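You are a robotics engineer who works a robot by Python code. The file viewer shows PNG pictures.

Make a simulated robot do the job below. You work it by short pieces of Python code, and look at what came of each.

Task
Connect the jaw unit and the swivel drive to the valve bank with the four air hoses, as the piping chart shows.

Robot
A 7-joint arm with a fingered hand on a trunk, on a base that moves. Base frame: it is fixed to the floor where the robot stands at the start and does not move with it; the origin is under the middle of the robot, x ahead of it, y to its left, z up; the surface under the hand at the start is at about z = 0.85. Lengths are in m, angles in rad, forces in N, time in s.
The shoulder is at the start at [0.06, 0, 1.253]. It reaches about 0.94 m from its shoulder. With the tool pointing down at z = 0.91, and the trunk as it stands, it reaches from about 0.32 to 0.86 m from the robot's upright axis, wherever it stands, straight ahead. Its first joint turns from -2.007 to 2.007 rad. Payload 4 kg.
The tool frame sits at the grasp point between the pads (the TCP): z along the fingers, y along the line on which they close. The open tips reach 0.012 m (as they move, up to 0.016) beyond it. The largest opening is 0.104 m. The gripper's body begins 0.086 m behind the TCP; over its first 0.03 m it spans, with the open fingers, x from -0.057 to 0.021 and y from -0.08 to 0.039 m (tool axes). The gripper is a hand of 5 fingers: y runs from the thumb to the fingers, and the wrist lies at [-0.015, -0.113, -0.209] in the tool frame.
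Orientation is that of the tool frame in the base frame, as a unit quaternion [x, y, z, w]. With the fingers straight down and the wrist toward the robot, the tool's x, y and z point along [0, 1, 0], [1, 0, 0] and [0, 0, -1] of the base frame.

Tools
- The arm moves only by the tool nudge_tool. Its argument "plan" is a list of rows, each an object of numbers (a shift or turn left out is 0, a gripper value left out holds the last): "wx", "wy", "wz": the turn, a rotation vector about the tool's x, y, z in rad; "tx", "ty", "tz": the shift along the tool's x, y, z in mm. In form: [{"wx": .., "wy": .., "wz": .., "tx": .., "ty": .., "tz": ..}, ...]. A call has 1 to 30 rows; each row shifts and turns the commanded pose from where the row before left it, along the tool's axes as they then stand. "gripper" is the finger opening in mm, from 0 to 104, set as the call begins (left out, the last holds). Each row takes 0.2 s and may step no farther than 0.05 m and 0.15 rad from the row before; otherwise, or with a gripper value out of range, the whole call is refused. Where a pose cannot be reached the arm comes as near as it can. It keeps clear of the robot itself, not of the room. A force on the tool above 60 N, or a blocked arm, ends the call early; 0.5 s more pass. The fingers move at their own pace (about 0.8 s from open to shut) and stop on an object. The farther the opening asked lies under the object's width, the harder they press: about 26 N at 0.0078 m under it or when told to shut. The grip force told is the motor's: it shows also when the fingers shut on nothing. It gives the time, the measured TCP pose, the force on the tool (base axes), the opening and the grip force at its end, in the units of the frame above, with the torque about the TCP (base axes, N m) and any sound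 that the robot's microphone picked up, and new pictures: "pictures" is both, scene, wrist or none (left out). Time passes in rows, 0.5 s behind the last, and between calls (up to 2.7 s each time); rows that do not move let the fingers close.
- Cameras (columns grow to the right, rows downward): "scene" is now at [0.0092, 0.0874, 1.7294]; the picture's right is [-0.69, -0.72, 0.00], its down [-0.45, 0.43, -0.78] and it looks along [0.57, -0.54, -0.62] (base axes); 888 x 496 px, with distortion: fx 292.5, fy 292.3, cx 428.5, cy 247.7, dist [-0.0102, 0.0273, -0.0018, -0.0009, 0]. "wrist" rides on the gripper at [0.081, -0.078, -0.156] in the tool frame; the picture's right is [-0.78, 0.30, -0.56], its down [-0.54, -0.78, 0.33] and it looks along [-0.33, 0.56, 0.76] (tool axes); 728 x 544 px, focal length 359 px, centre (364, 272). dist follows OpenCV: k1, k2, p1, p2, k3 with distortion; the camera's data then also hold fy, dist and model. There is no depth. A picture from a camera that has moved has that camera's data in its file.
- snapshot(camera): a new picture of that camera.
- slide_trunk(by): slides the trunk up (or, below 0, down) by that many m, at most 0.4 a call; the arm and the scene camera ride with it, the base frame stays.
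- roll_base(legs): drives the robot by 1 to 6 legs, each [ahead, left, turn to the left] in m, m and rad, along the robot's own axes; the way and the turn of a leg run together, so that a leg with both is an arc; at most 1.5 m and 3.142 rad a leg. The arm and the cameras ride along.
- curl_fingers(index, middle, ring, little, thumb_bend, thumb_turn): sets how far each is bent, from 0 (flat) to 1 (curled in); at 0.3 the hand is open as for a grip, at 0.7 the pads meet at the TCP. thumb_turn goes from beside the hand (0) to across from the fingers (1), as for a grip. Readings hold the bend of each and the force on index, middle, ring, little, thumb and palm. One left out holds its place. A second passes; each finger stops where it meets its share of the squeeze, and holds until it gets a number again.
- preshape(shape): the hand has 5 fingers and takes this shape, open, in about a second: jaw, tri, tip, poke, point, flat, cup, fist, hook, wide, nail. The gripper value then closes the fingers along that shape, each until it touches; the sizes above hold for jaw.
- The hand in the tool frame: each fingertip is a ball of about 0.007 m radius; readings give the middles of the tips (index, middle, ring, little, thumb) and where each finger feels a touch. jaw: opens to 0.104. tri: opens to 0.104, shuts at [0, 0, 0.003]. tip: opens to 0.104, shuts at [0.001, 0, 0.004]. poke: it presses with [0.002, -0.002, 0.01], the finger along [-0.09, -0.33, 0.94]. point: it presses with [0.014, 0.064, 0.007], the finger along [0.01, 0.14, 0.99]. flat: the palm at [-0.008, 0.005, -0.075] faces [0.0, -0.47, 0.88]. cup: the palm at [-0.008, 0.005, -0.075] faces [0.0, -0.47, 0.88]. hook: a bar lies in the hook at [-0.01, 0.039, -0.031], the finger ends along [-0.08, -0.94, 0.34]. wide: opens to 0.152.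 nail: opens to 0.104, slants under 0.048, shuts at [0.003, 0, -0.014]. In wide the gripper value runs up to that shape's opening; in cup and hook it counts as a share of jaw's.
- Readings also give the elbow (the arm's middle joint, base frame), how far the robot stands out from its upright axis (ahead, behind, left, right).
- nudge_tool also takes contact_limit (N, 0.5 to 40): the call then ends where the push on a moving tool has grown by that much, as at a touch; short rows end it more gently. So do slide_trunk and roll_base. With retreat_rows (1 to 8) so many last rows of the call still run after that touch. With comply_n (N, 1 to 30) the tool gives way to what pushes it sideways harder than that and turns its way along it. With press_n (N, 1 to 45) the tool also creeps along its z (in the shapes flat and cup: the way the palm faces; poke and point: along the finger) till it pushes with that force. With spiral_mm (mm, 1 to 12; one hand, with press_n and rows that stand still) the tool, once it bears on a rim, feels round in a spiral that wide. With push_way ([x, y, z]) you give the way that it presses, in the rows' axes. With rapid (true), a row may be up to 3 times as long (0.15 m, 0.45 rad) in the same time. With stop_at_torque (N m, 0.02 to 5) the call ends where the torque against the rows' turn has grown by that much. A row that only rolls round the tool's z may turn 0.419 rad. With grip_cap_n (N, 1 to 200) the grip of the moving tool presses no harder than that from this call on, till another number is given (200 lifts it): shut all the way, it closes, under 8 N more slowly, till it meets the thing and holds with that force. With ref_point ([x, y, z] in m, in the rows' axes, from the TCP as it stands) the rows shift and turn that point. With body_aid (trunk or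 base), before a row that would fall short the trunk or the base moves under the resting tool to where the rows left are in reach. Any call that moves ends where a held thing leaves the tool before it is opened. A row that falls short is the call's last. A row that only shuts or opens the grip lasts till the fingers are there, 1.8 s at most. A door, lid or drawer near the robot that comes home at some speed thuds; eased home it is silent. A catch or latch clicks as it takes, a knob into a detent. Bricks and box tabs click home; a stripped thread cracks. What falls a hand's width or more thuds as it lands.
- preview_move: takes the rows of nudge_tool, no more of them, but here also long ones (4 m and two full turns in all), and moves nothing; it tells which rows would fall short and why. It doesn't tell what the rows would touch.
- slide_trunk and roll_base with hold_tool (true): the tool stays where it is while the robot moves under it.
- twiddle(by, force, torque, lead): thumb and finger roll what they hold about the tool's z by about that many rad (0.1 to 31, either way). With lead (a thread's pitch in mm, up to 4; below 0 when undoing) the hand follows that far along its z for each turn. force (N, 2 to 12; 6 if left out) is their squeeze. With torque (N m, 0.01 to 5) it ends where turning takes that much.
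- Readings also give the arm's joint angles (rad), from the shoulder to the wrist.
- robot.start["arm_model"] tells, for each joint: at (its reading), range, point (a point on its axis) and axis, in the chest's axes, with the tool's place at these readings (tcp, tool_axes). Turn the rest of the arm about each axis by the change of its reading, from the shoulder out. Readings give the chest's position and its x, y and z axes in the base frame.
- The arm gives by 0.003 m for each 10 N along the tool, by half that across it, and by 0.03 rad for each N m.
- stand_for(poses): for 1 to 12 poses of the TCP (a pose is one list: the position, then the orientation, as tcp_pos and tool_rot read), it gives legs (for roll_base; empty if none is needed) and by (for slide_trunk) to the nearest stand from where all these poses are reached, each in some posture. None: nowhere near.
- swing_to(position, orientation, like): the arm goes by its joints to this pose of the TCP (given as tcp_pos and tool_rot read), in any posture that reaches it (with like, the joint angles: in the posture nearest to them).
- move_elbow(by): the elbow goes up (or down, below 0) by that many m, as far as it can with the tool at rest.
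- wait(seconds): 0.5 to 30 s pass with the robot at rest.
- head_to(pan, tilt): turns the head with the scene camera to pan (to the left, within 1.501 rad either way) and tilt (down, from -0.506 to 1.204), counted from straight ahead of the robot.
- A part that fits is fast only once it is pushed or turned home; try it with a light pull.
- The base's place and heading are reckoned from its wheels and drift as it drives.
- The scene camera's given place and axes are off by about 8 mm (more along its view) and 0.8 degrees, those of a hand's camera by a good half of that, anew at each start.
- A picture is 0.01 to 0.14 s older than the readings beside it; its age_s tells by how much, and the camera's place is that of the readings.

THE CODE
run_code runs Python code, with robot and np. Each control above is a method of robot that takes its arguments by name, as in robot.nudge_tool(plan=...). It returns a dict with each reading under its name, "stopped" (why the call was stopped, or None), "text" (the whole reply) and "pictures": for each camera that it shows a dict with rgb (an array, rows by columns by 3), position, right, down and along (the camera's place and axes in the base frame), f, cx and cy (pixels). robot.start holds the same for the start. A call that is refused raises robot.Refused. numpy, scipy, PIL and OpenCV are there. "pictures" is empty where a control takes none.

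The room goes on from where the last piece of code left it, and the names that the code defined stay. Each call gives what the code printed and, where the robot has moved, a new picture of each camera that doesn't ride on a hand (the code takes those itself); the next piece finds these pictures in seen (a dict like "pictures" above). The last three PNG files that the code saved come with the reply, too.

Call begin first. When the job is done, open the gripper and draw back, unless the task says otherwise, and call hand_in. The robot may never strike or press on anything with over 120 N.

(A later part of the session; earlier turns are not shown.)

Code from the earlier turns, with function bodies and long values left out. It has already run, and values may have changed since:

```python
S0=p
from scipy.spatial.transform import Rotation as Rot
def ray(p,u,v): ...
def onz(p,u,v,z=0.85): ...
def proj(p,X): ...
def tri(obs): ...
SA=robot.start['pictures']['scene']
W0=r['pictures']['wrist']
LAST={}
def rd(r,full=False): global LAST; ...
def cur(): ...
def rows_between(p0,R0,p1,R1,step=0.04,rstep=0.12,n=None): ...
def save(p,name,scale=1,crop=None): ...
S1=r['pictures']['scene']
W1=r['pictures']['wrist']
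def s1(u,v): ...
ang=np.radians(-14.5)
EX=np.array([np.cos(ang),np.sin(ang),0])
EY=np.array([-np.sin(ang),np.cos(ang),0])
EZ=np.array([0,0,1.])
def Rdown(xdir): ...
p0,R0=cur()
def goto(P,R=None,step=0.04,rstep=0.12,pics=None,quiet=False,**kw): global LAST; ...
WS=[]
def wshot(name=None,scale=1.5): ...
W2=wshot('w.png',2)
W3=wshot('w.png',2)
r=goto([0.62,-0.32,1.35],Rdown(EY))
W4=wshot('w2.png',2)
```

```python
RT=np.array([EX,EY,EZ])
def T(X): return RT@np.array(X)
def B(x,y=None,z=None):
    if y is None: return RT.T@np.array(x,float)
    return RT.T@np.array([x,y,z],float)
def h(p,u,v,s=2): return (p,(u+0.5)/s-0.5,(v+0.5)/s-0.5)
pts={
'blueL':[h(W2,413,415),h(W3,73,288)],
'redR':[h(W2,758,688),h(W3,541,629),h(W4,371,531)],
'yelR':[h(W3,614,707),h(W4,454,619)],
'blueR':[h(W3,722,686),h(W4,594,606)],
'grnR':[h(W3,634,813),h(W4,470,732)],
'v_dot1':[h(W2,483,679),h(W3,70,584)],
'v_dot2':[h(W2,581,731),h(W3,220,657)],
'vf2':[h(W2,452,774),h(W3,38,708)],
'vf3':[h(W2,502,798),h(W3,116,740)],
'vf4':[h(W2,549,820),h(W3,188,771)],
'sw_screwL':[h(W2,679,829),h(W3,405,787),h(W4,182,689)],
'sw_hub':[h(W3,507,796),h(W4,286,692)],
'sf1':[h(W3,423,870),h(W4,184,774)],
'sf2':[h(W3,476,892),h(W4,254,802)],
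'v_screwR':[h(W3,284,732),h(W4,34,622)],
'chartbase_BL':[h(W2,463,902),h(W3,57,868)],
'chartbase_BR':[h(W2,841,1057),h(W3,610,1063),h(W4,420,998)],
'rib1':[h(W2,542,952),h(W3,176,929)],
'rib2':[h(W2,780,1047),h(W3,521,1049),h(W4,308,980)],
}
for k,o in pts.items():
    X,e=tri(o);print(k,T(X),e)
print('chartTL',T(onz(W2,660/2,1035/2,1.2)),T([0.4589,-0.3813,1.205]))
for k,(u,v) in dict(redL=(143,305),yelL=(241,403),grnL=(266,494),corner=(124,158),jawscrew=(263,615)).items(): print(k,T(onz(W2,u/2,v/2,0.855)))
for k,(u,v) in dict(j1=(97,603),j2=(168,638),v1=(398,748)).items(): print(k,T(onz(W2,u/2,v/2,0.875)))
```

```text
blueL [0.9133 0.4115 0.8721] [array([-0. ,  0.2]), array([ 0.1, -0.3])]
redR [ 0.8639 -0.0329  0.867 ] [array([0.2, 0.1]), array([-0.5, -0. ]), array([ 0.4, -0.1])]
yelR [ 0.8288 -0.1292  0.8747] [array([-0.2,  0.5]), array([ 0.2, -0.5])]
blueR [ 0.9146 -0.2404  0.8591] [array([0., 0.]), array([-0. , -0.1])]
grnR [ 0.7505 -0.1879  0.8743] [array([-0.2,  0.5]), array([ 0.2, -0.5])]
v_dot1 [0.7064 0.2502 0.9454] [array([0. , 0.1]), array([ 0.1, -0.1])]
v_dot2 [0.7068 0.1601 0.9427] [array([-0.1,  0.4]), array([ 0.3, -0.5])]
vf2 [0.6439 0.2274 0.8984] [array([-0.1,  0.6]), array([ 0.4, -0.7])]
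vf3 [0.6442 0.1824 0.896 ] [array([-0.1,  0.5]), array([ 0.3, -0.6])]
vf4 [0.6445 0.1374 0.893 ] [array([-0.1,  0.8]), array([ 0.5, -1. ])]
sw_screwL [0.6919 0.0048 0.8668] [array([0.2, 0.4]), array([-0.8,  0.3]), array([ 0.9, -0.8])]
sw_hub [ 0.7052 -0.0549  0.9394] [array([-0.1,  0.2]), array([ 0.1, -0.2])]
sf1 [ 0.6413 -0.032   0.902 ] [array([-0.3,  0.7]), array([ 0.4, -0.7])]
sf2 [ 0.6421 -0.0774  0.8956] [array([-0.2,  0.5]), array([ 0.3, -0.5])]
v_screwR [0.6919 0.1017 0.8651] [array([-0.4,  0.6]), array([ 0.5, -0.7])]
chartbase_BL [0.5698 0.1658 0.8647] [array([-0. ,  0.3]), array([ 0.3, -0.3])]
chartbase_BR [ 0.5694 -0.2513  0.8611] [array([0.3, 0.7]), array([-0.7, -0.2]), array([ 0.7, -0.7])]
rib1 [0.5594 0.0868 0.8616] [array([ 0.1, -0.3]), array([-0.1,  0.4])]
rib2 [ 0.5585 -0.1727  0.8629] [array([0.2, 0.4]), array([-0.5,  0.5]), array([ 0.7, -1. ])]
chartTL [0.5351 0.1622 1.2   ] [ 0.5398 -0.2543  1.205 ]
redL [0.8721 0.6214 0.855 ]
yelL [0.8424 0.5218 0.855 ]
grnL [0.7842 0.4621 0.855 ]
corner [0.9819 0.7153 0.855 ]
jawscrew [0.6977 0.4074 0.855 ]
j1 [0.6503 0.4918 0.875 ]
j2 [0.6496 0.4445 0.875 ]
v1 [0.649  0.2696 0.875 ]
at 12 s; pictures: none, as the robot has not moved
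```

```python
AM=robot.start['arm_model']
Q0=np.array(AM['at']);AP=np.array(AM['point']);AA=np.array(AM['axis']);AA/=np.linalg.norm(AA,axis=1)[:,None]
QR=np.array(AM['range']);TCP0=np.array(AM['tcp']);TA0=Rot.from_matrix(np.array(AM['tool_axes']).T).as_matrix()
def rodr(a,t):
    K=np.array([[0,-a[2],a[1]],[a[2],0,-a[0]],[-a[1],a[0],0]]);return np.eye(3)+np.sin(t)*K+(1-np.cos(t))*K@K
def fk(q):
    R=np.eye(3);t=np.zeros(3);P=[];A=[]
    for i in range(7):
        P.append(R@AP[i]+t);A.append(R@AA[i])
        Ri=rodr(AA[i],q[i]-Q0[i]);ti=AP[i]-Ri@AP[i]
        t=R@ti+t;R=R@Ri
    return R@TCP0+t,R@TA0,np.array(P),np.array(A)
q=np.array(LAST['joint angles']);x,R,P,A=fk(q)
C=np.array(LAST['chest axes']).T;c=np.array(LAST['chest position'])
print(C@x+c,LAST['tcp_pos'],C@P[3]+c,LAST['elbow'])
x,R,P,A=fk(np.zeros(7));print(x,R,P,A,sep='\n')
print('legL',T(onz(S0,715/2,724/2,0)),'legR',T(onz(S0,1085/2,750/2,0)), 'leg top', T(onz(S0,640/2,615/2,0.75)))
print('wall base',T(onz(S0,570/2,990/2,0)),T(onz(S0,690/2,715/2,0)))
print('table',T(onz(S0,586/2,597/2)),T(onz(S0,1070/2,722/2)),T(onz(W1,181,503)))
for z in (1.1,1.15,1.2): print('chest',z,onz(S0,835/2,795/2,z),onz(S0,950/2,757/2,z))
```

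```text
[ 0.619  -0.3203  1.3493] [0.6193, -0.3218, 1.3491] [ 0.2087 -0.1625  1.675 ] [0.2062, -0.1629, 1.6785]
[0.0942 0.0157 0.9355]
[[ 0.     -0.7989  0.6014]
 [ 1.      0.0003  0.0003]
 [-0.0004  0.6014  0.7989]]
[[ 0.0594  0.0003 -0.0999]
 [ 0.0594  0.0004  0.0001]
 [ 0.0593  0.0004  0.1052]
 [ 0.0592  0.0005  0.3501]
 [ 0.0591  0.0005  0.4621]
 [ 0.059   0.0005  0.7001]
 [ 0.059   0.0006  0.77  ]]
[[ 0.0005 -0.0003 -1.    ]
 [-0.      1.     -0.0003]
 [-0.0004  0.0003  1.    ]
 [ 0.      1.     -0.0003]
 [-0.0005  0.0003  1.    ]
 [ 0.      1.     -0.0004]
 [-0.0006  0.0004  1.    ]]
legL [0.3858 0.6755 0.    ] legR [ 0.5773 -0.3463  0.    ] leg top [0.3536 0.6528 0.75  ]
wall base [-0.2218  0.7556  0.    ] [0.3912 0.755  0.    ]
table [0.3224 0.702  0.85  ] [ 0.316  -0.0763  0.85  ] [ 0.296  -0.3152  0.85  ]
chest 1.1 [0.1425 0.1734 1.1   ] [0.1764 0.0613 1.1   ]
chest 1.15 [0.1327 0.1717 1.15  ] [0.1638 0.0688 1.15  ]
chest 1.2 [0.1228 0.17   1.2   ] [0.1511 0.0763 1.2   ]
at 12 s; pictures: none, as the robot has not moved
```

```python
r=rd(robot.head_to(pan=0.3,tilt=1.2));S2=r['pictures']['scene']
# turn the hand so that the wrist camera looks back down at the robot's base
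p0,R0=cur()
R1=Rot.from_rotvec(np.radians(55)*EY)*R0
pl=rows_between(p0,R0,[0.50,-0.32,1.40],R1)
print(robot.preview_move(plan=pl)['text'])
```

```text
t=12.8 pos=[ 0.6191 -0.322   1.3499] rot=[ 0.791  0.612  0.003 -0.002] F=[-0.1, -0.1, 0.2] T=[0.01, 0.01, -0.03] w=0.1038 g=0.1 stopped=None
every row is in reach
fingertips at the last pose, as now bent (base frame): [[0.532, -0.32, 1.351], [0.528, -0.337, 1.349], [0.527, -0.354, 1.351], [0.537, -0.372, 1.364], [0.467, -0.309, 1.447]]
at 13 s; pictures: scene
```

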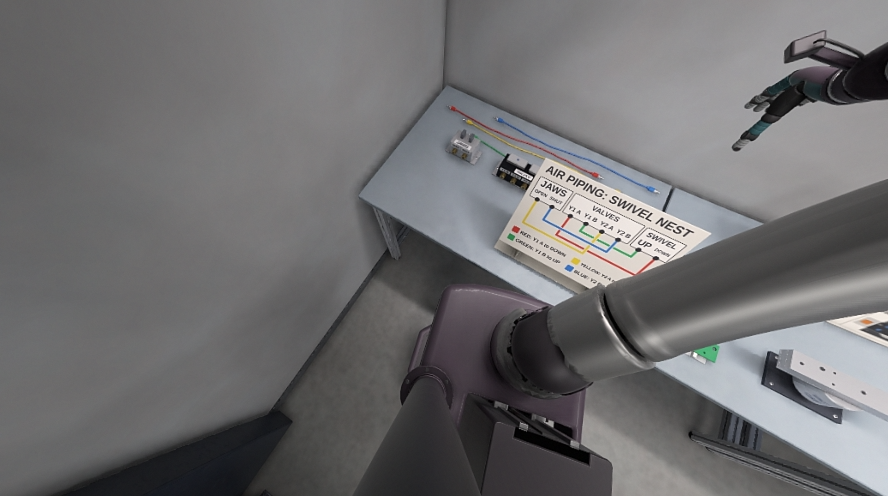

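```python
p0,R0=cur()
R1=Rot.from_rotvec(np.radians(40)*EZ*-1)*R0
R1=Rot.from_rotvec(np.radians(60)*np.array([0.7,0.7,0]))*R0
print(R1.apply([-0.33,0.56,0.76]))
pl=rows_between(p0,R0,[0.45,-0.36,1.42],R1)
pv=robot.preview_move(plan=pl)['text'];print(pv)
if pv.startswith('every'):
    goto([0.45,-0.36,1.42],R1);wshot('w.png',1.5)
r=rd(robot.head_to(pan=1.4,tilt=1.1));S3=r['pictures']['scene']
```

```text
[-0.2276  0.2338 -0.9453]
would fall short: row 9 (row 9: joint 6 at its end (1 is at the shoulder); short by 0.018 m and 0.105 rad; no clear posture reaches the last pose from here; it does with the base 0.1 m ahead and 0.0 to the left; it does with the tool turned by [0.087, -0.279, -0.436] rad about the base axes; with body_aid the robot looks for a place from which the rows are in reach)
fingertips at the last pose, as now bent (base frame): [[0.491, -0.349, 1.378], [0.483, -0.361, 1.369], [0.478, -0.377, 1.364], [0.482, -0.401, 1.369], [0.411, -0.36, 1.463]]
t=14.5 pos=[ 0.6191 -0.322   1.3499] rot=[ 0.791  0.612  0.003 -0.002] F=[-0.2, -0.4, 0.0] T=[0.01, 0.01, 0.0] w=0.1038 g=0.0 stopped=None
at 15 s; pictures: scene
```

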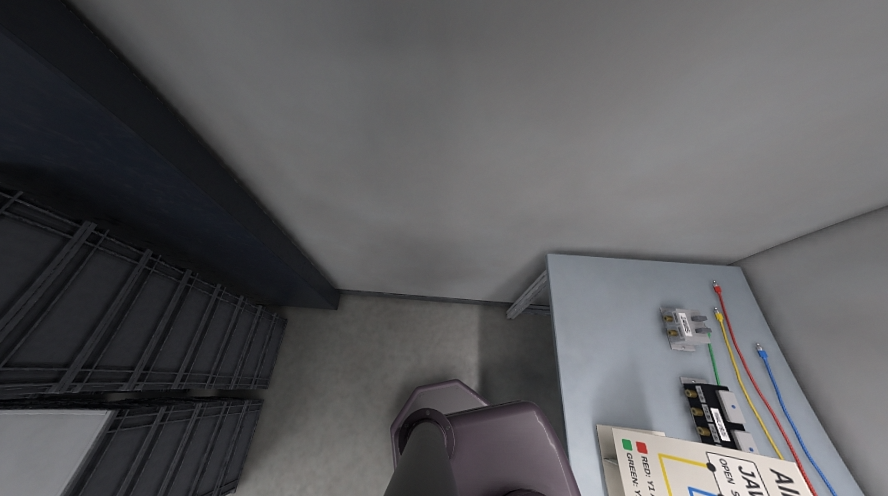

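```python
for k,(u,v) in dict(col1=(339,290),col2=(337,309),rack=(285,320),rack2=(268,390),leg=(510,319),wall=(480,301)).items(): print(k,T(onz(S3,u,v,0)))
print('table',T(onz(S3,547,254)),T(onz(S3,577,480)))
for z in (0.25,0.3): print([onz(S3,u,v,z) for u,v in ((457,380),(418,386),(391,430),(487,404))])
p0,R0=cur()
for P,rv in (([0.5,-0.40,1.40],np.radians(50)*np.array([0.7,0.7,0])),([0.45,-0.42,1.40],np.radians(45)*np.array([0.7,0.7,0])),([0.5,-0.42,1.38],np.radians(40)*np.array([0.7,0.7,0]))):
    R1=Rot.from_rotvec(rv)*R0
    pv=robot.preview_move(plan=rows_between(p0,R0,P,R1))['text'];print(pv[:100])
    if pv.startswith('every'):
        goto(P,R1);wshot('w.png',1.5);break
```

```text
col1 [-0.7405  0.7807  0.    ]
col2 [-0.7255  0.654   0.    ]
rack [-1.0357  0.5586  0.    ]
rack2 [-1.0102  0.1642 -0.    ]
leg [0.3761 0.6766 0.    ]
wall [0.1872 0.7792 0.    ]
table [0.308  0.7153 0.85  ] [0.3147 0.0358 0.85  ]
[array([0.1048, 0.2676, 0.25  ]), array([-0.0907,  0.2745,  0.25  ]), array([-0.243 ,  0.1137,  0.25  ]), array([0.2243, 0.1393, 0.25  ])]
[array([0.1001, 0.266 , 0.3   ]), array([-0.0893,  0.2728,  0.3   ]), array([-0.2368,  0.117 ,  0.3   ]), array([0.2159, 0.1418, 0.3   ])]
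would fall short: row 7, 8 (row 7: joint 4, 6 at its end (1 is at the shoulder); short by 0.005 m an
every row is in reach
fingertips at the last pose, as now bent (base frame): [[0.497, -0.416, 1.365]
t=17.3 pos=[ 0.4516 -0.4181  1.4003] rot=[ 0.733  0.564 -0.045 -0.378] F=[0.9, -1.5, 0.1] T=[0.01, 0.0, 0.0] w=0.1038 g=0.1 stopped=None
wrist shot 3
at 17 s; pictures: scene, w.png
```

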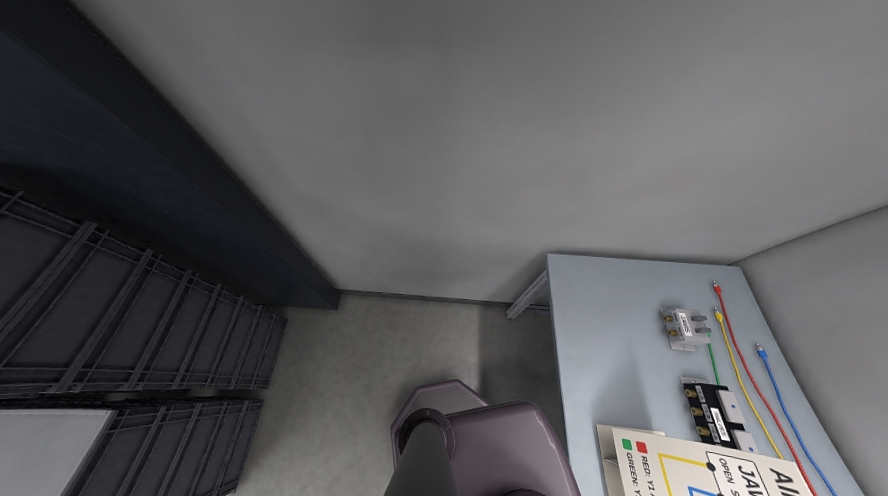

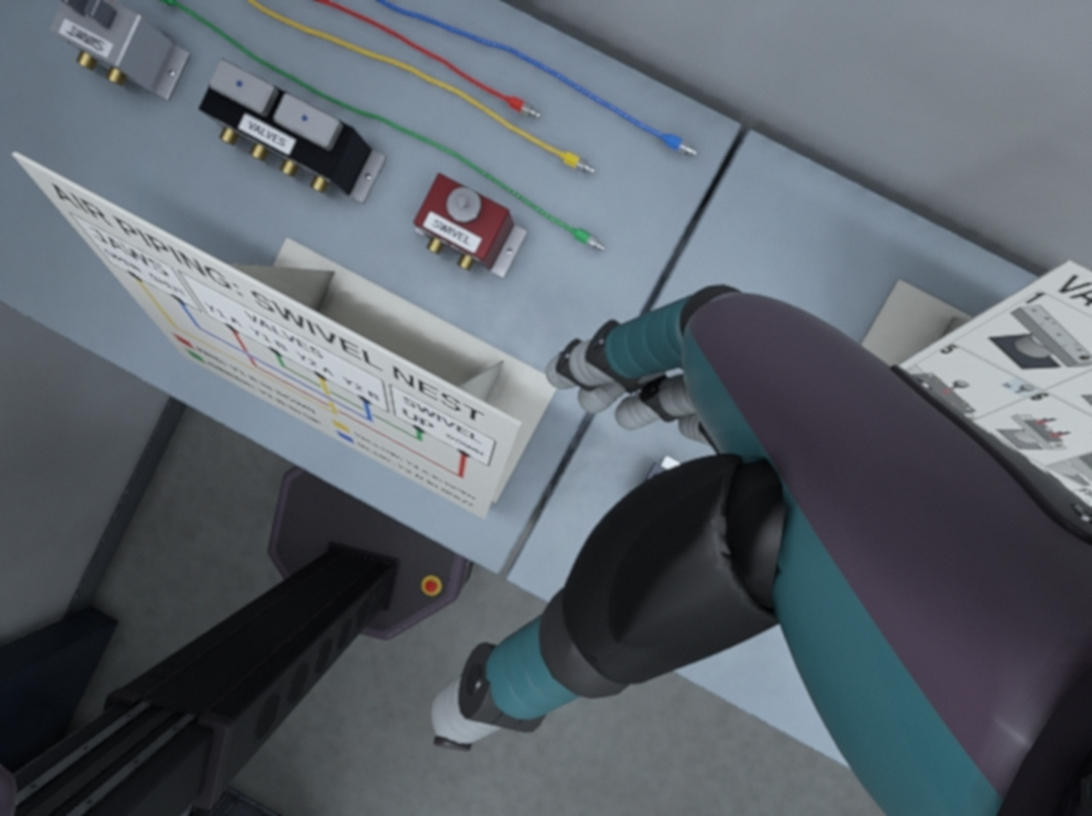

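```python
W5=WS[3]
for z in (0.2,0.3): print('column foot',onz(W5,332/1.5,543/1.5,z),onz(W5,392/1.5,560/1.5,z),'base corner',onz(W5,268/1.5,550/1.5,z))
print('TL',T(tri([h(W2,660,1035),h(W5,13,153,1.5)])[0]),'TR',T(tri([(W1,366,304),h(W5,521,422,1.5)])[0]),'BR',T(tri([(W1,209,427),(W0,240,425),h(W5,485,517,1.5)])[0]))
x0,RTOOL0,P0,_=fk(np.zeros(7));WOFF=RTOOL0.T@(P0[5]-x0);SH=P0[1].copy();L1=L2=0.35
def Rz(a):c,s=np.cos(a),np.sin(a);return np.array([[c,-s,0],[s,c,0],[0,0,1]])
def Ry(a):c,s=np.cos(a),np.sin(a);return np.array([[c,0,s],[0,1,0],[-s,0,c]])
def ik(x,R,psi):
    """x,R in chest axes; psi: elbow swivel (0 = up, + = to the left). returns list of (q,E,W)"""
    W=x+R@WOFF;d=W-SH;D=np.linalg.norm(d)
    if D>=0.6995:return []
    u=d/D;up=np.array([0,0,1.])-u*u[2];up/=np.linalg.norm(up);lf=np.cross(up,u)
    E=SH+d/2+np.sqrt(L1**2-D*D/4)*(np.cos(psi)*up+np.sin(psi)*lf)
    a=(E-SH)/L1;b=(W-E)/L2;out=[]
    for sg in (1,-1):
        q2=sg*np.arccos(a[2]);q1=-np.arctan2(sg*a[1],sg*a[0])
        M=Rz(-q1)@Ry(q2);bb=M.T@b
        q4=np.arccos(np.clip(bb[2],-1,1));q3=np.arctan2(bb[1],bb[0])
        M=M@Rz(q3)@Ry(q4);N=M.T@R@RTOOL0.T
        for s in (1,-1):
            q6=s*np.arccos(np.clip(N[2,2],-1,1));q5=np.arctan2(s*N[1,2],s*N[0,2]);q7=np.arctan2(s*N[2,1],-s*N[2,0])
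            q=np.array([q1,q2,q3,q4,q5,q6,q7])
            if np.all(q>QR[:,0]) and np.all(q<QR[:,1]): out.append((q,E,W))
    return out
# obstacles as point cloud in bench axes
def grid(a,b,c,n=25):
    s,t=np.meshgrid(np.linspace(0,1,n),np.linspace(0,1,n));return np.array(a)+s.reshape(-1,1)*(np.array(b)-a)+t.reshape(-1,1)*(np.array(c)-a)
from scipy.spatial import cKDTree
def mk_obs(top=(0.54,1.21),bot=(0.385,0.94),yl=0.167,yr=-0.255,ribs=(0.087,-0.173),ribtop=(0.49,1.12)):
    O=[grid((bot[0],yr,bot[1]),(bot[0],yl,bot[1]),(top[0],yr,top[1]),60)]
    for y in ribs:
        for s in np.linspace(0,1,25):
            O.append(np.linspace((0.56-0.16*s,y,0.855),(ribtop[0],y,ribtop[1]),40))
    return cKDTree(np.vstack(O))
OBS=mk_obs()
def clear_pts(S,E,W,tcp,Rm):
    """all in bench axes; gives clearances to chart/walls of upper arm, forearm, hand, camera"""
    def c(P,r):
        P=np.atleast_2d(P);d=OBS.query(P)[0]
        return float(min(d.min(),(1.0-P[:,0]).min(),(0.745-P[:,1]).min())-r)
    palm=tcp+Rm@np.array([-0.017,-0.02,-0.10])
    return dict(up=c(np.linspace(S,E,12),0.05),fore=c(np.linspace(E,W,20),0.045),hand=min(c(np.linspace(W,palm,8),0.045),c(tcp+(Rm@np.array([[-0.05,0.03,-0.02],[-0.05,0.03,-0.06],[0,-0.05,-0.06],[0,0,0]]).T).T,0.01)),cam=c(tcp+Rm@np.array([0.081,-0.078,-0.156]),0.03))
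def Rt(yaw,roll=0,pitch=0):
    """tool in bench axes: tool x at yaw (deg) from bench x; roll>0 lays the wrist further over to the thumb side; pitch>0 lifts the tool's +x"""
    a=np.radians(yaw);x=np.array([np.cos(a),np.sin(a),0]);z=np.array([0,0,-1.]);y=np.cross(z,x)
    return np.c_[x,y,z]@Ry(np.radians(pitch))@Rot.from_rotvec([-np.radians(roll),0,0]).as_matrix()
print(Rt(0,30)@WOFF,Rt(0,0,10)[:,0])
def best(stand,zc,tcp,Rm,psis=np.radians(np.arange(-100,101,10))):
    M=Rz(stand[2]);c=np.array([stand[0],stand[1],zc]);res=[]
    for psi in psis:
        for q,E,W in ik(M.T@(np.array(tcp)-c),M.T@Rm,psi):
            cl=clear_pts(M@SH+c,M@E+c,M@W+c,np.array(tcp),Rm)
            mg=min((q-QR[:,0]).min(),(QR[:,1]-q).min())
            res.append((min(cl.values()),np.degrees(psi),mg,q,cl))
    return res
for stand in ((0.15,0.33,0),(0.22,0.33,0),(0.22,0.33,-0.3),(0.28,0.33,-0.3)):
  for zc in (1.2,1.3,1.4):
    for roll in (0,20,35):
        res=[r for r in best(stand,zc,(0.60,-0.077,0.885),Rt(0,roll)) if r[2]>0.1]
        if res:
            b=max(res,key=lambda r:r[0]);z=[r for r in res if abs(r[1])<1]
            print(stand,zc,roll,'best %.3f psi %d'%(b[0],b[1]),np.round(b[3],2),'psi0',round(z[0][0],3) if z else None)
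```

```text
column foot [-0.0645  0.1228  0.2   ] [-0.0687 -0.0458  0.2   ] base corner [-0.127   0.2904  0.2   ]
column foot [-0.0242  0.0836  0.3   ] [-0.0281 -0.0729  0.3   ] base corner [-0.0822  0.2392  0.3   ]
TL [0.5385 0.1667 1.2063] TR [ 0.5404 -0.2596  1.192 ] BR [ 0.384  -0.2589  0.926 ]
[-0.0151  0.2029  0.1244] [0.9848 0.     0.1736]
(0.15, 0.33, 0) 1.2 0 best 0.034 psi 100 [-0.16  1.85 -1.53  1.6   1.75  0.9   0.16] psi0 -0.04
(0.15, 0.33, 0) 1.2 20 best 0.024 psi 50 [-0.08  1.34 -0.83  1.68 -1.15  0.2   2.6 ] psi0 -0.042
(0.15, 0.33, 0) 1.2 35 best 0.010 psi 29 [ 0.08  1.29 -0.49  1.66  1.49 -0.76 -0.17] psi0 -0.039
(0.15, 0.33, 0) 1.3 0 best 0.018 psi 100 [-0.14  1.98 -1.41  1.47  1.82  0.75  0.25] psi0 -0.041
(0.15, 0.33, 0) 1.3 20 best 0.024 psi 59 [-0.09  1.64 -0.85  1.51 -0.98  0.17  2.65] psi0 -0.036
(0.15, 0.33, 0) 1.3 35 best 0.010 psi 29 [ 0.14  1.55 -0.42  1.45  1.51 -0.83 -0.11] psi0 -0.04
(0.15, 0.33, 0) 1.4 0 best -0.004 psi 100 [-0.08  2.12 -1.34  1.26  1.8   0.6   0.41] psi0 -0.036
(0.15, 0.33, 0) 1.4 20 best 0.024 psi 70 [-0.08  1.93 -0.89  1.25 -0.52  0.21  2.42] psi0 -0.034
(0.15, 0.33, 0) 1.4 35 best 0.010 psi 40 [ 0.11  1.86 -0.5   1.15  1.74 -0.79 -0.17] psi0 -0.042
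(0.22, 0.33, 0) 1.2 0 best 0.047 psi 80 [-0.11  1.59 -1.27  1.79  1.78  0.65 -0.2 ] psi0 -0.039
(0.22, 0.33, 0) 1.2 20 best 0.024 psi 40 [ 0.06  1.22 -0.69  1.88  1.13 -0.35  0.18] psi0 -0.03
(0.22, 0.33, 0) 1.2 35 best 0.010 psi 20 [ 0.27  1.21 -0.32  1.86  1.18 -0.94  0.03] psi0 -0.022
(0.22, 0.33, 0) 1.3 0 best 0.043 psi 100 [-0.16  1.99 -1.33  1.66  2.05  0.75 -0.04] psi0 -0.025
(0.22, 0.33, 0) 1.3 20 best 0.024 psi 40 [ 0.13  1.46 -0.57  1.71 -1.98  0.46 -2.89] psi0 -0.016
(0.22, 0.33, 0) 1.3 35 best 0.010 psi 20 [ 0.31  1.49 -0.26  1.65  1.2  -1.01  0.09] psi0 -0.008
(0.22, 0.33, 0) 1.4 0 best 0.023 psi 100 [-0.12  2.13 -1.23  1.46  2.09  0.58  0.06] psi0 -0.018
(0.22, 0.33, 0) 1.4 20 best 0.024 psi 50 [ 0.1   1.77 -0.61  1.45 -1.78  0.41 -2.88] psi0 -0.012
(0.22, 0.33, 0) 1.4 35 best 0.010 psi 20 [ 0.35  1.77 -0.23  1.35  1.25 -1.03  0.06] psi0 -0.009
(0.22, 0.33, -0.3) 1.2 0 best 0.046 psi 90 [-0.5   1.72 -1.37  1.83  1.85  0.78 -0.13] psi0 -0.037
(0.22, 0.33, -0.3) 1.2 20 best 0.024 psi 40 [-0.29  1.21 -0.68  1.91  1.19 -0.36  0.16] psi0 -0.029
(0.22, 0.33, -0.3) 1.2 35 best 0.010 psi 20 [-0.08  1.21 -0.32  1.88  1.23 -0.95  0.04] psi0 -0.019
(0.22, 0.33, -0.3) 1.3 0 best 0.041 psi 100 [-0.52  1.99 -1.31  1.7   2.04  0.75 -0.01] psi0 -0.023
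(0.22, 0.33, -0.3) 1.3 20 best 0.024 psi 40 [-0.21  1.46 -0.56  1.73 -1.93  0.46 -2.89] psi0 -0.014
(0.22, 0.33, -0.3) 1.3 35 best 0.010 psi 20 [-0.04  1.49 -0.26  1.67  1.24 -1.01  0.1 ] psi0 -0.004
(0.22, 0.33, -0.3) 1.4 0 best 0.021 psi 100 [-0.48  2.13 -1.21  1.49  2.08  0.58  0.09] psi0 -0.016
(0.22, 0.33, -0.3) 1.4 20 best 0.024 psi 50 [-0.25  1.77 -0.6   1.48 -1.73  0.41 -2.89] psi0 -0.009
(0.22, 0.33, -0.3) 1.4 35 best 0.010 psi 20 [-0.    1.77 -0.23  1.37  1.29 -1.04  0.07] psi0 -0.006
(0.28, 0.33, -0.3) 1.2 0 best 0.052 psi 70 [-0.37  1.45 -1.14  1.97  1.99  0.54 -0.58] psi0 -0.025
(0.28, 0.33, -0.3) 1.2 20 best 0.024 psi 29 [-0.09  1.11 -0.53  2.05 -2.25  0.58 -2.83] psi0 -0.012
(0.28, 0.33, -0.3) 1.2 35 best 0.010 psi 10 [ 0.16  1.17 -0.16  2.03  1.   -1.16  0.13] psi0 0.008
(0.28, 0.33, -0.3) 1.3 0 best 0.052 psi 80 [-0.38  1.75 -1.06  1.84  2.25  0.55 -0.55] psi0 -0.01
(0.28, 0.33, -0.3) 1.3 20 best 0.024 psi 20 [ 0.12  1.34 -0.28  1.87 -2.22  0.8  -2.89] psi0 0.004
(0.28, 0.33, -0.3) 1.3 35 best 0.010 psi 0 [ 0.32  1.46 -0.    1.8   0.92 -1.33  0.1 ] psi0 0.01
(0.28, 0.33, -0.3) 1.4 0 best 0.043 psi 90 [-0.4   2.02 -1.03  1.63  2.37  0.5  -0.4 ] psi0 -0.005
(0.28, 0.33, -0.3) 1.4 20 best 0.024 psi 20 [ 0.16  1.62 -0.23  1.62 -2.18  0.84 -2.89] psi0 0.009
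(0.28, 0.33, -0.3) 1.4 35 best 0.010 psi 0 [ 0.32  1.75 -0.    1.51  0.93 -1.32  0.1 ] psi0 0.01
at 17 s; pictures: none, as the robot has not moved
```

```python
pw=WS[0];Rw=pw['R'].as_matrix()
CAMP=Rw.T@(pw['position']-pw['tcp']);CAMR=Rw.T@np.c_[pw['right'],pw['down'],pw['along']]
print(CAMP,CAMR)
q=np.array(LAST['joint angles']);c=np.array(LAST['chest position']);print(q,c)
rng=np.random.default_rng(0);cand=[]
for i in range(40000):
    qq=q+rng.normal(size=7)*[0.2,0.2,0.2,0.3,0.8,0.6,0.8]
    if np.any(qq<QR[:,0]+0.15) or np.any(qq>QR[:,1]-0.15):continue
    x,R,P,A=fk(qq);x=x+c
    cp=x+R@CAMP;t=(R@CAMR).T@(np.array([0.05,0,c[2]-0.2])-cp)
    if t[2]<0.3 or x[2]<1.33 or cp[2]<1.33:continue
    u,v=364+359*t[0]/t[2],272+359*t[1]/t[2]
    if 110<u<260 and 110<v<400 and x[0]>0.25: cand.append((np.abs(qq-q).sum(),qq,x,R,u,v))
cand.sort(key=lambda a:a[0]);print(len(cand))
for a in cand[:3]:print(a[0],a[1],a[2],a[4],a[5])
p0,R0=cur()
for a in cand[:6]:
    pv=robot.preview_move(plan=rows_between(p0,R0,a[2],Rot.from_matrix(a[3])))['text'];print(pv[:80])
    if pv.startswith('every'):
        goto(a[2],Rot.from_matrix(a[3]));wshot('w.png',1.5);break
```

```text
[ 0.0812 -0.0765 -0.1557] [[-0.7764 -0.5334 -0.3358]
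 [ 0.2937 -0.7776  0.556 ]
 [-0.5575  0.333   0.7604]]
[ 0.979  1.107  0.325  0.325  0.024  1.936 -0.408] [ 0.0014 -0.0018  1.403 ]
0
at 17 s; pictures: none, as the robot has not moved
```

```python
cand=[]
for i in range(150000):
    qq=QR[:,0]+0.15+rng.random(7)*(QR[:,1]-QR[:,0]-0.3)
    qq[0]=rng.uniform(-0.8,1.2);qq[1]=rng.uniform(0.2,1.4);qq[2]=rng.uniform(-0.8,0.8);qq[4]=rng.uniform(-1.5,1.5);qq[5]=abs(qq[5])
    x,R,P,A=fk(qq);x=x+c
    cp=x+R@CAMP;t=(R@CAMR).T@(np.array([0.05,0,c[2]-0.2])-cp)
    if t[2]<0.3 or x[2]<1.3 or cp[2]<1.3 or P[5][2]+c[2]<1.33:continue
    u,v=364+359*t[0]/t[2],272+359*t[1]/t[2]
    if 90<u<300 and 90<v<420 and x[0]>0.22: cand.append((np.abs(qq-q).sum(),qq,x,R,u,v,cp))
cand.sort(key=lambda a:a[0]);print(len(cand))
for a in cand[:6]:print(a[0],a[1],a[2],a[4],a[5],a[6])
```

```text
292
2.0326111164993685 [ 0.7388  0.7942  0.4068  1.375   0.0695  1.7528 -0.2888] [ 0.3944 -0.1156  1.3353] 239.08713076589146 389.73602875395693 [ 0.5218 -0.1355  1.4769]
2.3118201365822952 [ 0.3198  0.5414  0.331   1.0198  0.1748  1.8489 -0.5563] [ 0.49   -0.001   1.5064] 97.92230732290341 415.97396548285303 [0.5168 0.0226 1.6945]
2.3630102951071326 [ 0.4081  0.819   0.4596  1.21    0.0911  1.8433 -0.7327] [ 0.4497 -0.0116  1.3623] 156.63709595462623 353.3903339559845 [ 0.5361 -0.0072  1.5332]
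2.402278661309574 [ 0.741   0.9119 -0.214   1.2553  0.0321  1.8385 -0.8023] [ 0.276  -0.2978  1.3016] 160.71538307169024 252.5391857915036 [ 0.4185 -0.3169  1.4282]
2.4779467798651824 [ 1.1415  0.8698  0.0762  1.1062  0.0011  1.8357 -1.3331] [ 0.2337 -0.3907  1.3198] 94.38390075967868 164.09785046437202 [ 0.2923 -0.4163  1.5004]
2.499456077878356 [ 0.7671  0.7424  0.057   1.3262 -0.0577  1.702  -0.0699] [ 0.344  -0.2492  1.3252] 187.6561782563631 386.0255350693453 [ 0.4917 -0.2625  1.4463]
at 17 s; pictures: none, as the robot has not moved
```

```python
p0,R0=cur()
for a in [cand[0],cand[5],cand[2]]:
    P=a[2]+[0,0,0.03]
    pv=robot.preview_move(plan=rows_between(p0,R0,P,Rot.from_matrix(a[3])))['text'];print(pv[:80])
    if pv.startswith('every'):
        goto(P,Rot.from_matrix(a[3]));W6=wshot('w.png',1.5);break
r=rd(robot.head_to(pan=0,tilt=0.9))
```

```text
every row is in reach
fingertips at the last pose, as now bent (base frame): [[0
t=20.3 pos=[ 0.3938 -0.1136  1.3651] rot=[ 0.509  0.601 -0.194 -0.585] F=[-0.2, 0.3, -0.4] T=[-0.02, 0.02, -0.02] w=0.1038 g=0.1 stopped=None
wrist shot 4
t=22.2 pos=[ 0.3941 -0.1135  1.3647] rot=[ 0.509  0.601 -0.194 -0.585] F=[-0.2, -0.5, 1.1] T=[0.01, 0.0, -0.01] w=0.1038 g=0.0 stopped=None
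at 22 s; pictures: scene, w.png
```

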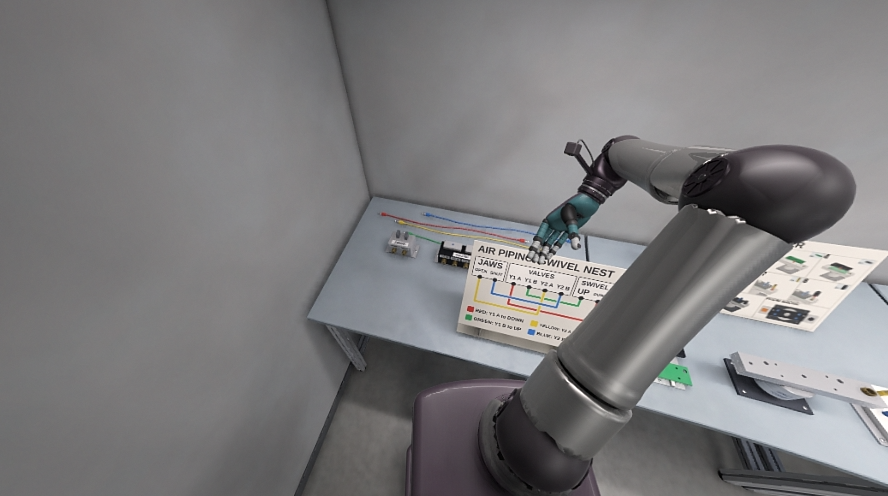

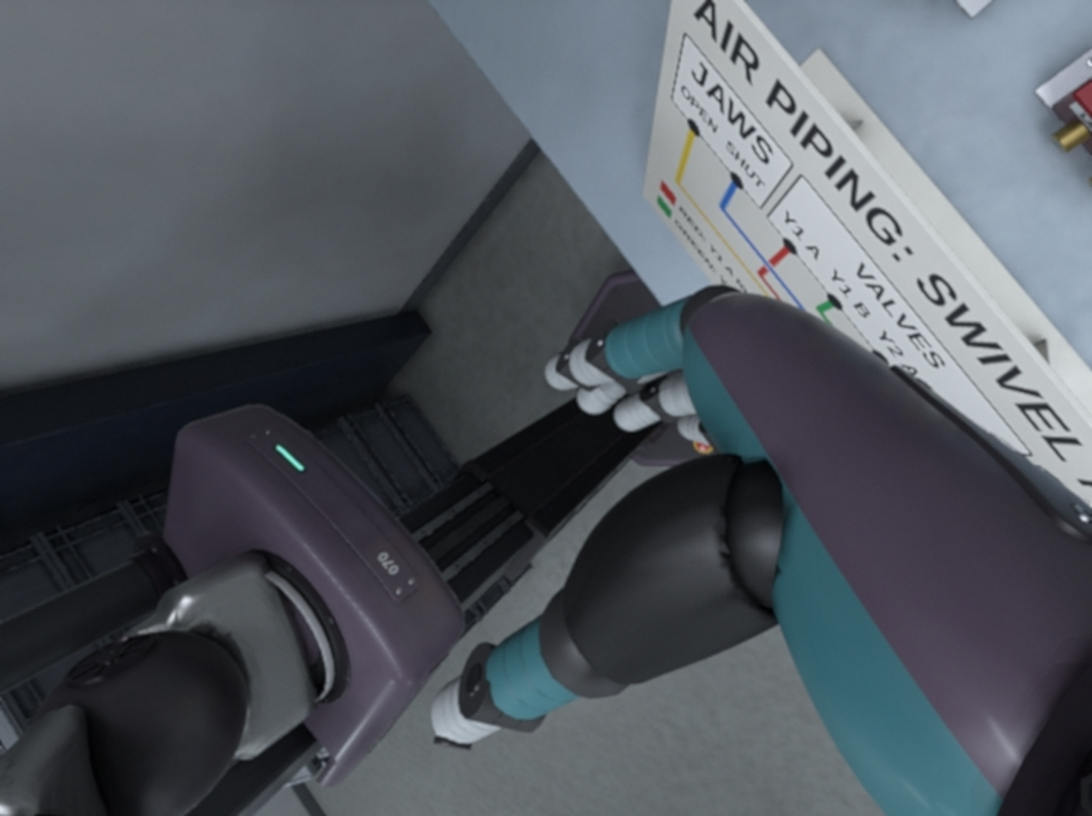

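```python
def onx(p,u,v,x):
    o,d=ray(p,u,v);return o+d*(x-o[0])/d[0]
for x in (0.14,0.16):
    print(x,[onx(W6,u/1.5,v/1.5,x) for u,v in ((262,405),(460,620),(190,425),(415,680))])
print('BL',T(tri([h(W6,645,195,1.5),s1(566,577)])[0]))
poses={'DOWN':((0.60,-0.077,0.885),Rt(0,10)),'UP':((0.60,-0.032,0.885),Rt(0,10)),'v4':((0.60,0.137,0.885),Rt(0)),'v1':((0.60,0.272,0.885),Rt(0)),'j1':((0.60,0.49,0.885),Rt(0)),
'redL':((0.872,0.62,0.86),Rt(90)),'blueL':((0.913,0.41,0.86),Rt(90)),'grnL':((0.784,0.46,0.86),Rt(90)),'front':((0.45,0.58,0.86),Rt(90)),'front2':((0.45,0.58,0.86),Rt(45)),'high':((0.65,0.5,1.55),Rt(90))}
for stand in ((0.2,0.34,0),):
  for zc in (1.25,1.35):
    print(stand,zc)
    for k,(P,Rm) in poses.items():
        res=[r for r in best(stand,zc,P,Rm) if r[2]>0.1]
        if not res: print('  ',k,'none');continue
        ok=sorted(set(int(round(r[1])) for r in res if r[0]>0.025))
        b=min(res,key=lambda r:(r[0]<0.025,abs(r[1]),abs(r[3][4])))
        print('  ',k,ok[:1],ok[-1:],'psi',int(b[1]),np.round(b[3],2),{a:round(v,3) for a,v in b[4].items()})
```

```text
0.14 [array([0.14  , 0.1672, 1.2379]), array([ 0.14  , -0.0969,  1.2436]), array([0.14  , 0.1695, 1.2997]), array([ 0.14  , -0.1051,  1.3026])]
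0.16 [array([0.16  , 0.1514, 1.252 ]), array([ 0.16  , -0.0988,  1.2575]), array([0.16  , 0.1535, 1.3107]), array([ 0.16  , -0.1066,  1.3133])]
BL [0.3992 0.1584 0.9497]
(0.2, 0.34, 0) 1.25
   DOWN [60] [100] psi 59 [-0.03  1.48 -0.93  1.71 -1.06 -0.12  2.57] {'up': 0.143, 'fore': 0.03, 'hand': 0.036, 'cam': 0.141}
   UP [50] [100] psi 50 [-0.06  1.37 -0.79  1.8   0.68 -0.07  0.79] {'up': 0.162, 'fore': 0.033, 'hand': 0.026, 'cam': 0.131}
   v4 [] [] psi 0 [ 0.27  0.99 -0.    2.02  1.47 -0.62 -0.21] {'up': 0.177, 'fore': 0.048, 'hand': 0.01, 'cam': 0.178}
   v1 [-50] [100] psi 0 [-0.14  0.99 -0.    2.05  1.84 -0.67 -0.17] {'up': 0.222, 'fore': 0.174, 'hand': 0.145, 'cam': 0.246}
   j1 [-80] [100] psi 0 [-0.68  1.05 -0.    1.76 -0.65  0.89  2.81] {'up': 0.164, 'fore': 0.097, 'hand': 0.097, 'cam': 0.147}
   redL [] [] psi 0 [-0.49  1.32  0.    1.12 -1.2   0.31  1.58] {'up': 0.196, 'fore': 0.095, 'hand': 0.088, 'cam': 0.014}
   blueL [-50] [100] psi 0 [-0.1   1.28  0.    1.23  1.45 -0.06 -1.37] {'up': 0.181, 'fore': 0.155, 'hand': 0.047, 'cam': 0.135}
   grnL [-50] [100] psi 0 [-0.25  1.12  0.    1.7   0.45 -0.35 -0.23] {'up': 0.223, 'fore': 0.231, 'hand': 0.176, 'cam': 0.174}
   front [-100] [30] psi 0 [-1.24  1.09 -0.    2.26  1.01 -0.74  0.3 ] {'up': 0.061, 'fore': 0.066, 'hand': 0.135, 'cam': 0.054}
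   front2 [] [] psi 0 [-1.26  1.07 -0.    2.02  2.1  -0.67 -0.07] {'up': 0.063, 'fore': 0.05, 'hand': 0.05, 'cam': 0.023}
   high [-70] [100] psi 0 [-0.48  0.    0.    1.1  -0.28  1.46  0.43] {'up': 0.265, 'fore': 0.215, 'hand': 0.215, 'cam': 0.134}
(0.2, 0.34, 0) 1.35
   DOWN [70] [100] psi 70 [-0.03  1.77 -0.93  1.53 -0.98 -0.12  2.73] {'up': 0.15, 'fore': 0.029, 'hand': 0.036, 'cam': 0.141}
   UP [50] [100] psi 50 [ 0.02  1.59 -0.68  1.62  1.12 -0.16  0.45] {'up': 0.166, 'fore': 0.027, 'hand': 0.026, 'cam': 0.131}
   v4 [] [] psi 0 [ 0.27  1.3   0.    1.84  1.3  -0.64 -0.  ] {'up': 0.189, 'fore': 0.05, 'hand': 0.01, 'cam': 0.178}
   v1 [-50] [100] psi 0 [-0.14  1.3  -0.    1.87  1.68 -0.64  0.04] {'up': 0.243, 'fore': 0.179, 'hand': 0.145, 'cam': 0.246}
   j1 [-90] [100] psi 0 [-0.68  1.33 -0.    1.59 -0.71  0.81  2.9 ] {'up': 0.141, 'fore': 0.097, 'hand': 0.097, 'cam': 0.147}
   redL [] [] psi 0 [-0.49  1.58 -0.    0.9  -1.32  0.3   1.71] {'up': 0.191, 'fore': 0.095, 'hand': 0.088, 'cam': 0.014}
   blueL [-60] [100] psi 0 [-0.1   1.54 -0.    1.02  0.81 -0.08 -0.72] {'up': 0.2, 'fore': 0.155, 'hand': 0.047, 'cam': 0.135}
   grnL [-60] [100] psi 0 [-0.25  1.4   0.    1.51  0.37 -0.43 -0.14] {'up': 0.246, 'fore': 0.24, 'hand': 0.176, 'cam': 0.174}
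   front [-100] [0] psi 0 [-1.24  1.42 -0.    2.04  0.92 -0.8   0.42] {'up': 0.027, 'fore': 0.032, 'hand': 0.135, 'cam': 0.054}
   front2 [] [] psi 0 [-1.26  1.37 -0.    1.82  1.98 -0.62  0.08] {'up': 0.028, 'fore': 0.033, 'hand': 0.05, 'cam': 0.023}
   high [-80] [100] psi 0 [-0.48 -0.09 -0.    1.49 -0.31  1.17  0.52] {'up': 0.308, 'fore': 0.215, 'hand': 0.215, 'cam': 0.134}
at 22 s; pictures: none, as the robot has not moved
```

```python
goto([0.42,-0.05,1.42],Rdown([0,1,0]))
r=rd(robot.roll_base(legs=[[0,0,-0.255],[0,0.33,0]],contact_limit=10));print(r['robot x, y, heading'],T(list(r['robot x, y, heading'][:2])+[0]))
r=rd(robot.head_to(pan=0.2,tilt=1.15))
```

```text
t=25.9 pos=[ 0.4207 -0.0512  1.4211] rot=[ 0.707  0.708 -0.002  0.   ] F=[0.6, 0.3, -0.7] T=[-0.01, 0.0, -0.01] w=0.1038 g=0.0 stopped=None
t=35.1 pos=[0.4761 0.1583 1.4215] rot=[ 0.792  0.611 -0.003  0.   ] F=[0.2, 0.6, 0.3] T=[-0.01, -0.01, 0.0] w=0.1038 g=0.0 stopped=None
[0.0852, 0.3157, -0.26] [0.0034 0.327  0.    ]
t=36.2 pos=[0.4761 0.1584 1.4215] rot=[ 0.792  0.611 -0.003  0.   ] F=[-0.9, -0.4, -0.6] T=[0.01, 0.01, -0.03] w=0.1038 g=0.1 stopped=None
at 36 s; pictures: scene
```

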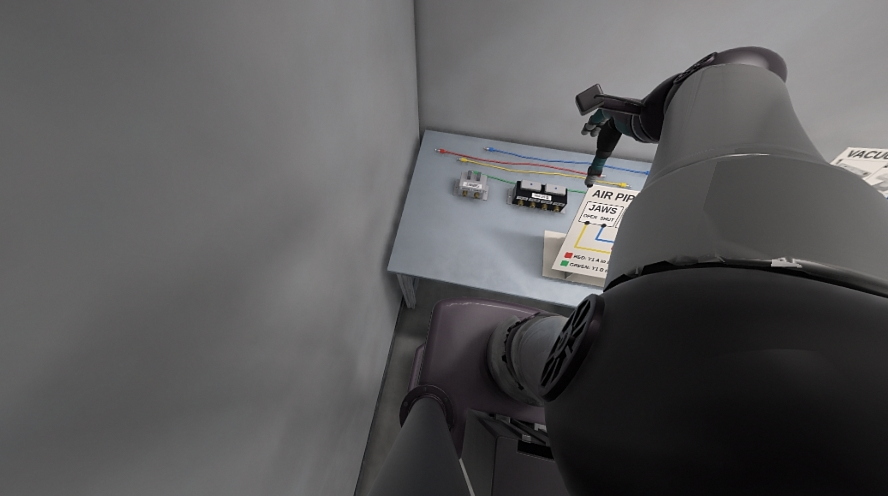

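```python
S4=LAST['pictures']['scene']
print('leg',T(onz(S4,412,308,0)),'corner',T(onz(S4,388,269)),T(onz(S4,425,130)))
r=rd(robot.roll_base(legs=[[0.2,0,0]],contact_limit=8));print(r['robot x, y, heading'],T(list(r['robot x, y, heading'][:2])+[0]),r['stands out'])
```

```text
leg [0.3805 0.6732 0.    ] corner [0.3282 0.7054 0.85  ] [1.0054 0.707  0.85  ]
t=40.9 pos=[0.672  0.1073 1.4199] rot=[ 0.792  0.61  -0.002  0.   ] F=[0.6, 0.5, -0.3] T=[0.01, 0.02, 0.0] w=0.1038 g=0.0 stopped=None
[0.2844, 0.2648, -0.254] [0.209  0.3276 0.    ] [0.496, 0.276, 0.276, 0.276]
at 41 s; pictures: scene
```

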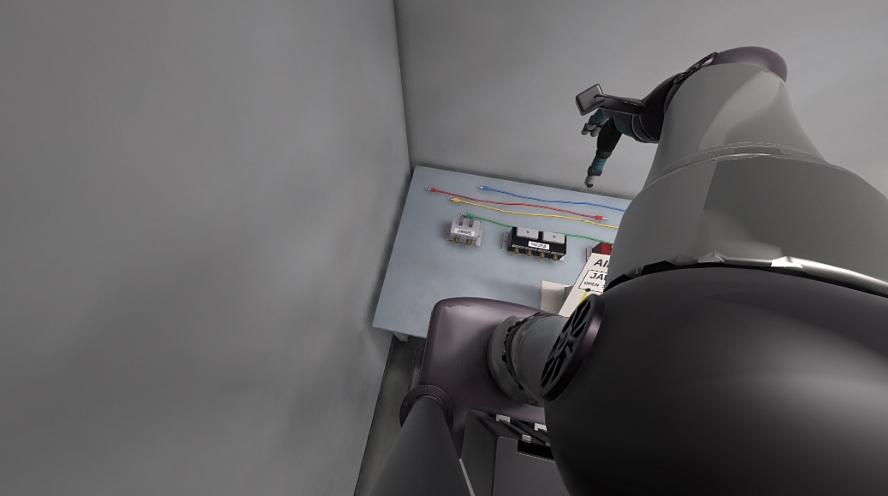

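```python
def curT():
    p,R=cur();return T(p),RT@R.as_matrix()
def chestT(r=None):
    r=r or LAST
    return T(r['chest position']),RT@np.array(r['chest axes']).T
def armpts(q,r=None):
    c,M=chestT(r);x,R,P,A=fk(q)
    return M@P[1]+c,M@P[3]+c,M@P[5]+c,M@x+c,M@R
def psi_of(S,E,W):
    u=(W-S)/np.linalg.norm(W-S);up=np.array([0,0,1.])-u*u[2];up/=np.linalg.norm(up);lf=np.cross(up,u)
    return np.degrees(np.arctan2((E-S)@lf,(E-S)@up))
def st(tag=''):
    r=LAST;q=np.array(r['joint angles']);S,E,W,x,R=armpts(q);p,Rm=curT()
    cl=clear_pts(S,E,W,p,Rm)
    yaw=np.degrees(np.arctan2(Rm[1,0],Rm[0,0]));pit=np.degrees(np.arcsin(Rm[2,0]));rol=np.degrees(np.arctan2(Rm[2,1],-Rm[2,2]))
    print(tag,f"t={r['t']} P={p} ypr=({yaw:.1f},{pit:.1f},{rol:.1f}) F={T(r['ft_force']).round(1)} w={r['gripper_width']} g={r['grasp_force']} zc={r['chest position'][2]:.3f} psi={psi_of(S,E,W):.0f} q={q.round(2)} cl={ {a:round(v,3) for a,v in cl.items()} }",('STOP '+str(r['stopped'])) if r['stopped'] else '',[ (k,r[k]) for k in r if 'sound' in k or 'heard' in k] or '')
def go(P,Rm=None,quiet=False,**kw):
    r=goto(B(P),None if Rm is None else Rot.from_matrix(RT.T@Rm),quiet=True,**kw)
    if not quiet: st()
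    return r
def pv(P,Rm):
    p0,R0=cur();t=robot.preview_move(plan=rows_between(p0,R0,B(P),Rot.from_matrix(RT.T@Rm),0.1,0.3))['text'].split('\n')[0];return t
def call(f,**k):
    global LAST
    LAST=getattr(robot,f)(**k);return LAST
go((0.62,0.40,1.40),Rt(90))
call('slide_trunk',by=-0.12);st()
go((0.58,0.42,1.10),Rt(90));wshot('w.png',2)
print(pv((0.56,0.42,0.98),Rt(90)))
```

```text
t=43.7 P=[0.6198 0.401  1.4008] ypr=(89.8,-0.3,-0.2) F=[ 0.  -0.4  1. ] w=0.1038 g=0.0 zc=1.401 psi=5 q=[ 0.09 -0.23  0.29  2.18 -0.13  0.56  0.3 ] cl={'up': 0.323, 'fore': 0.312, 'hand': 0.291, 'cam': 0.232}  
 t=45.8 P=[0.6191 0.4005 1.2826] ypr=(89.8,-0.2,-0.1) F=[-0.5 -0.3 -0.1] w=0.1038 g=0.1 zc=1.282 psi=4 q=[ 0.05 -0.22  0.25  2.18 -0.14  0.55  0.31] cl={'up': 0.268, 'fore': 0.313, 'hand': 0.223, 'cam': 0.233}  
 t=47.6 P=[0.5809 0.4199 1.0984] ypr=(90.1,0.2,-0.0) F=[0.8 0.1 0.2] w=0.1038 g=0.0 zc=1.282 psi=-11 q=[ 0.37  0.28  0.78  2.51 -2.06  0.44  2.3 ] cl={'up': 0.268, 'fore': 0.222, 'hand': 0.191, 'cam': 0.215}  
wrist shot 5
every row is in reach
at 48 s; pictures: scene, w.png
```

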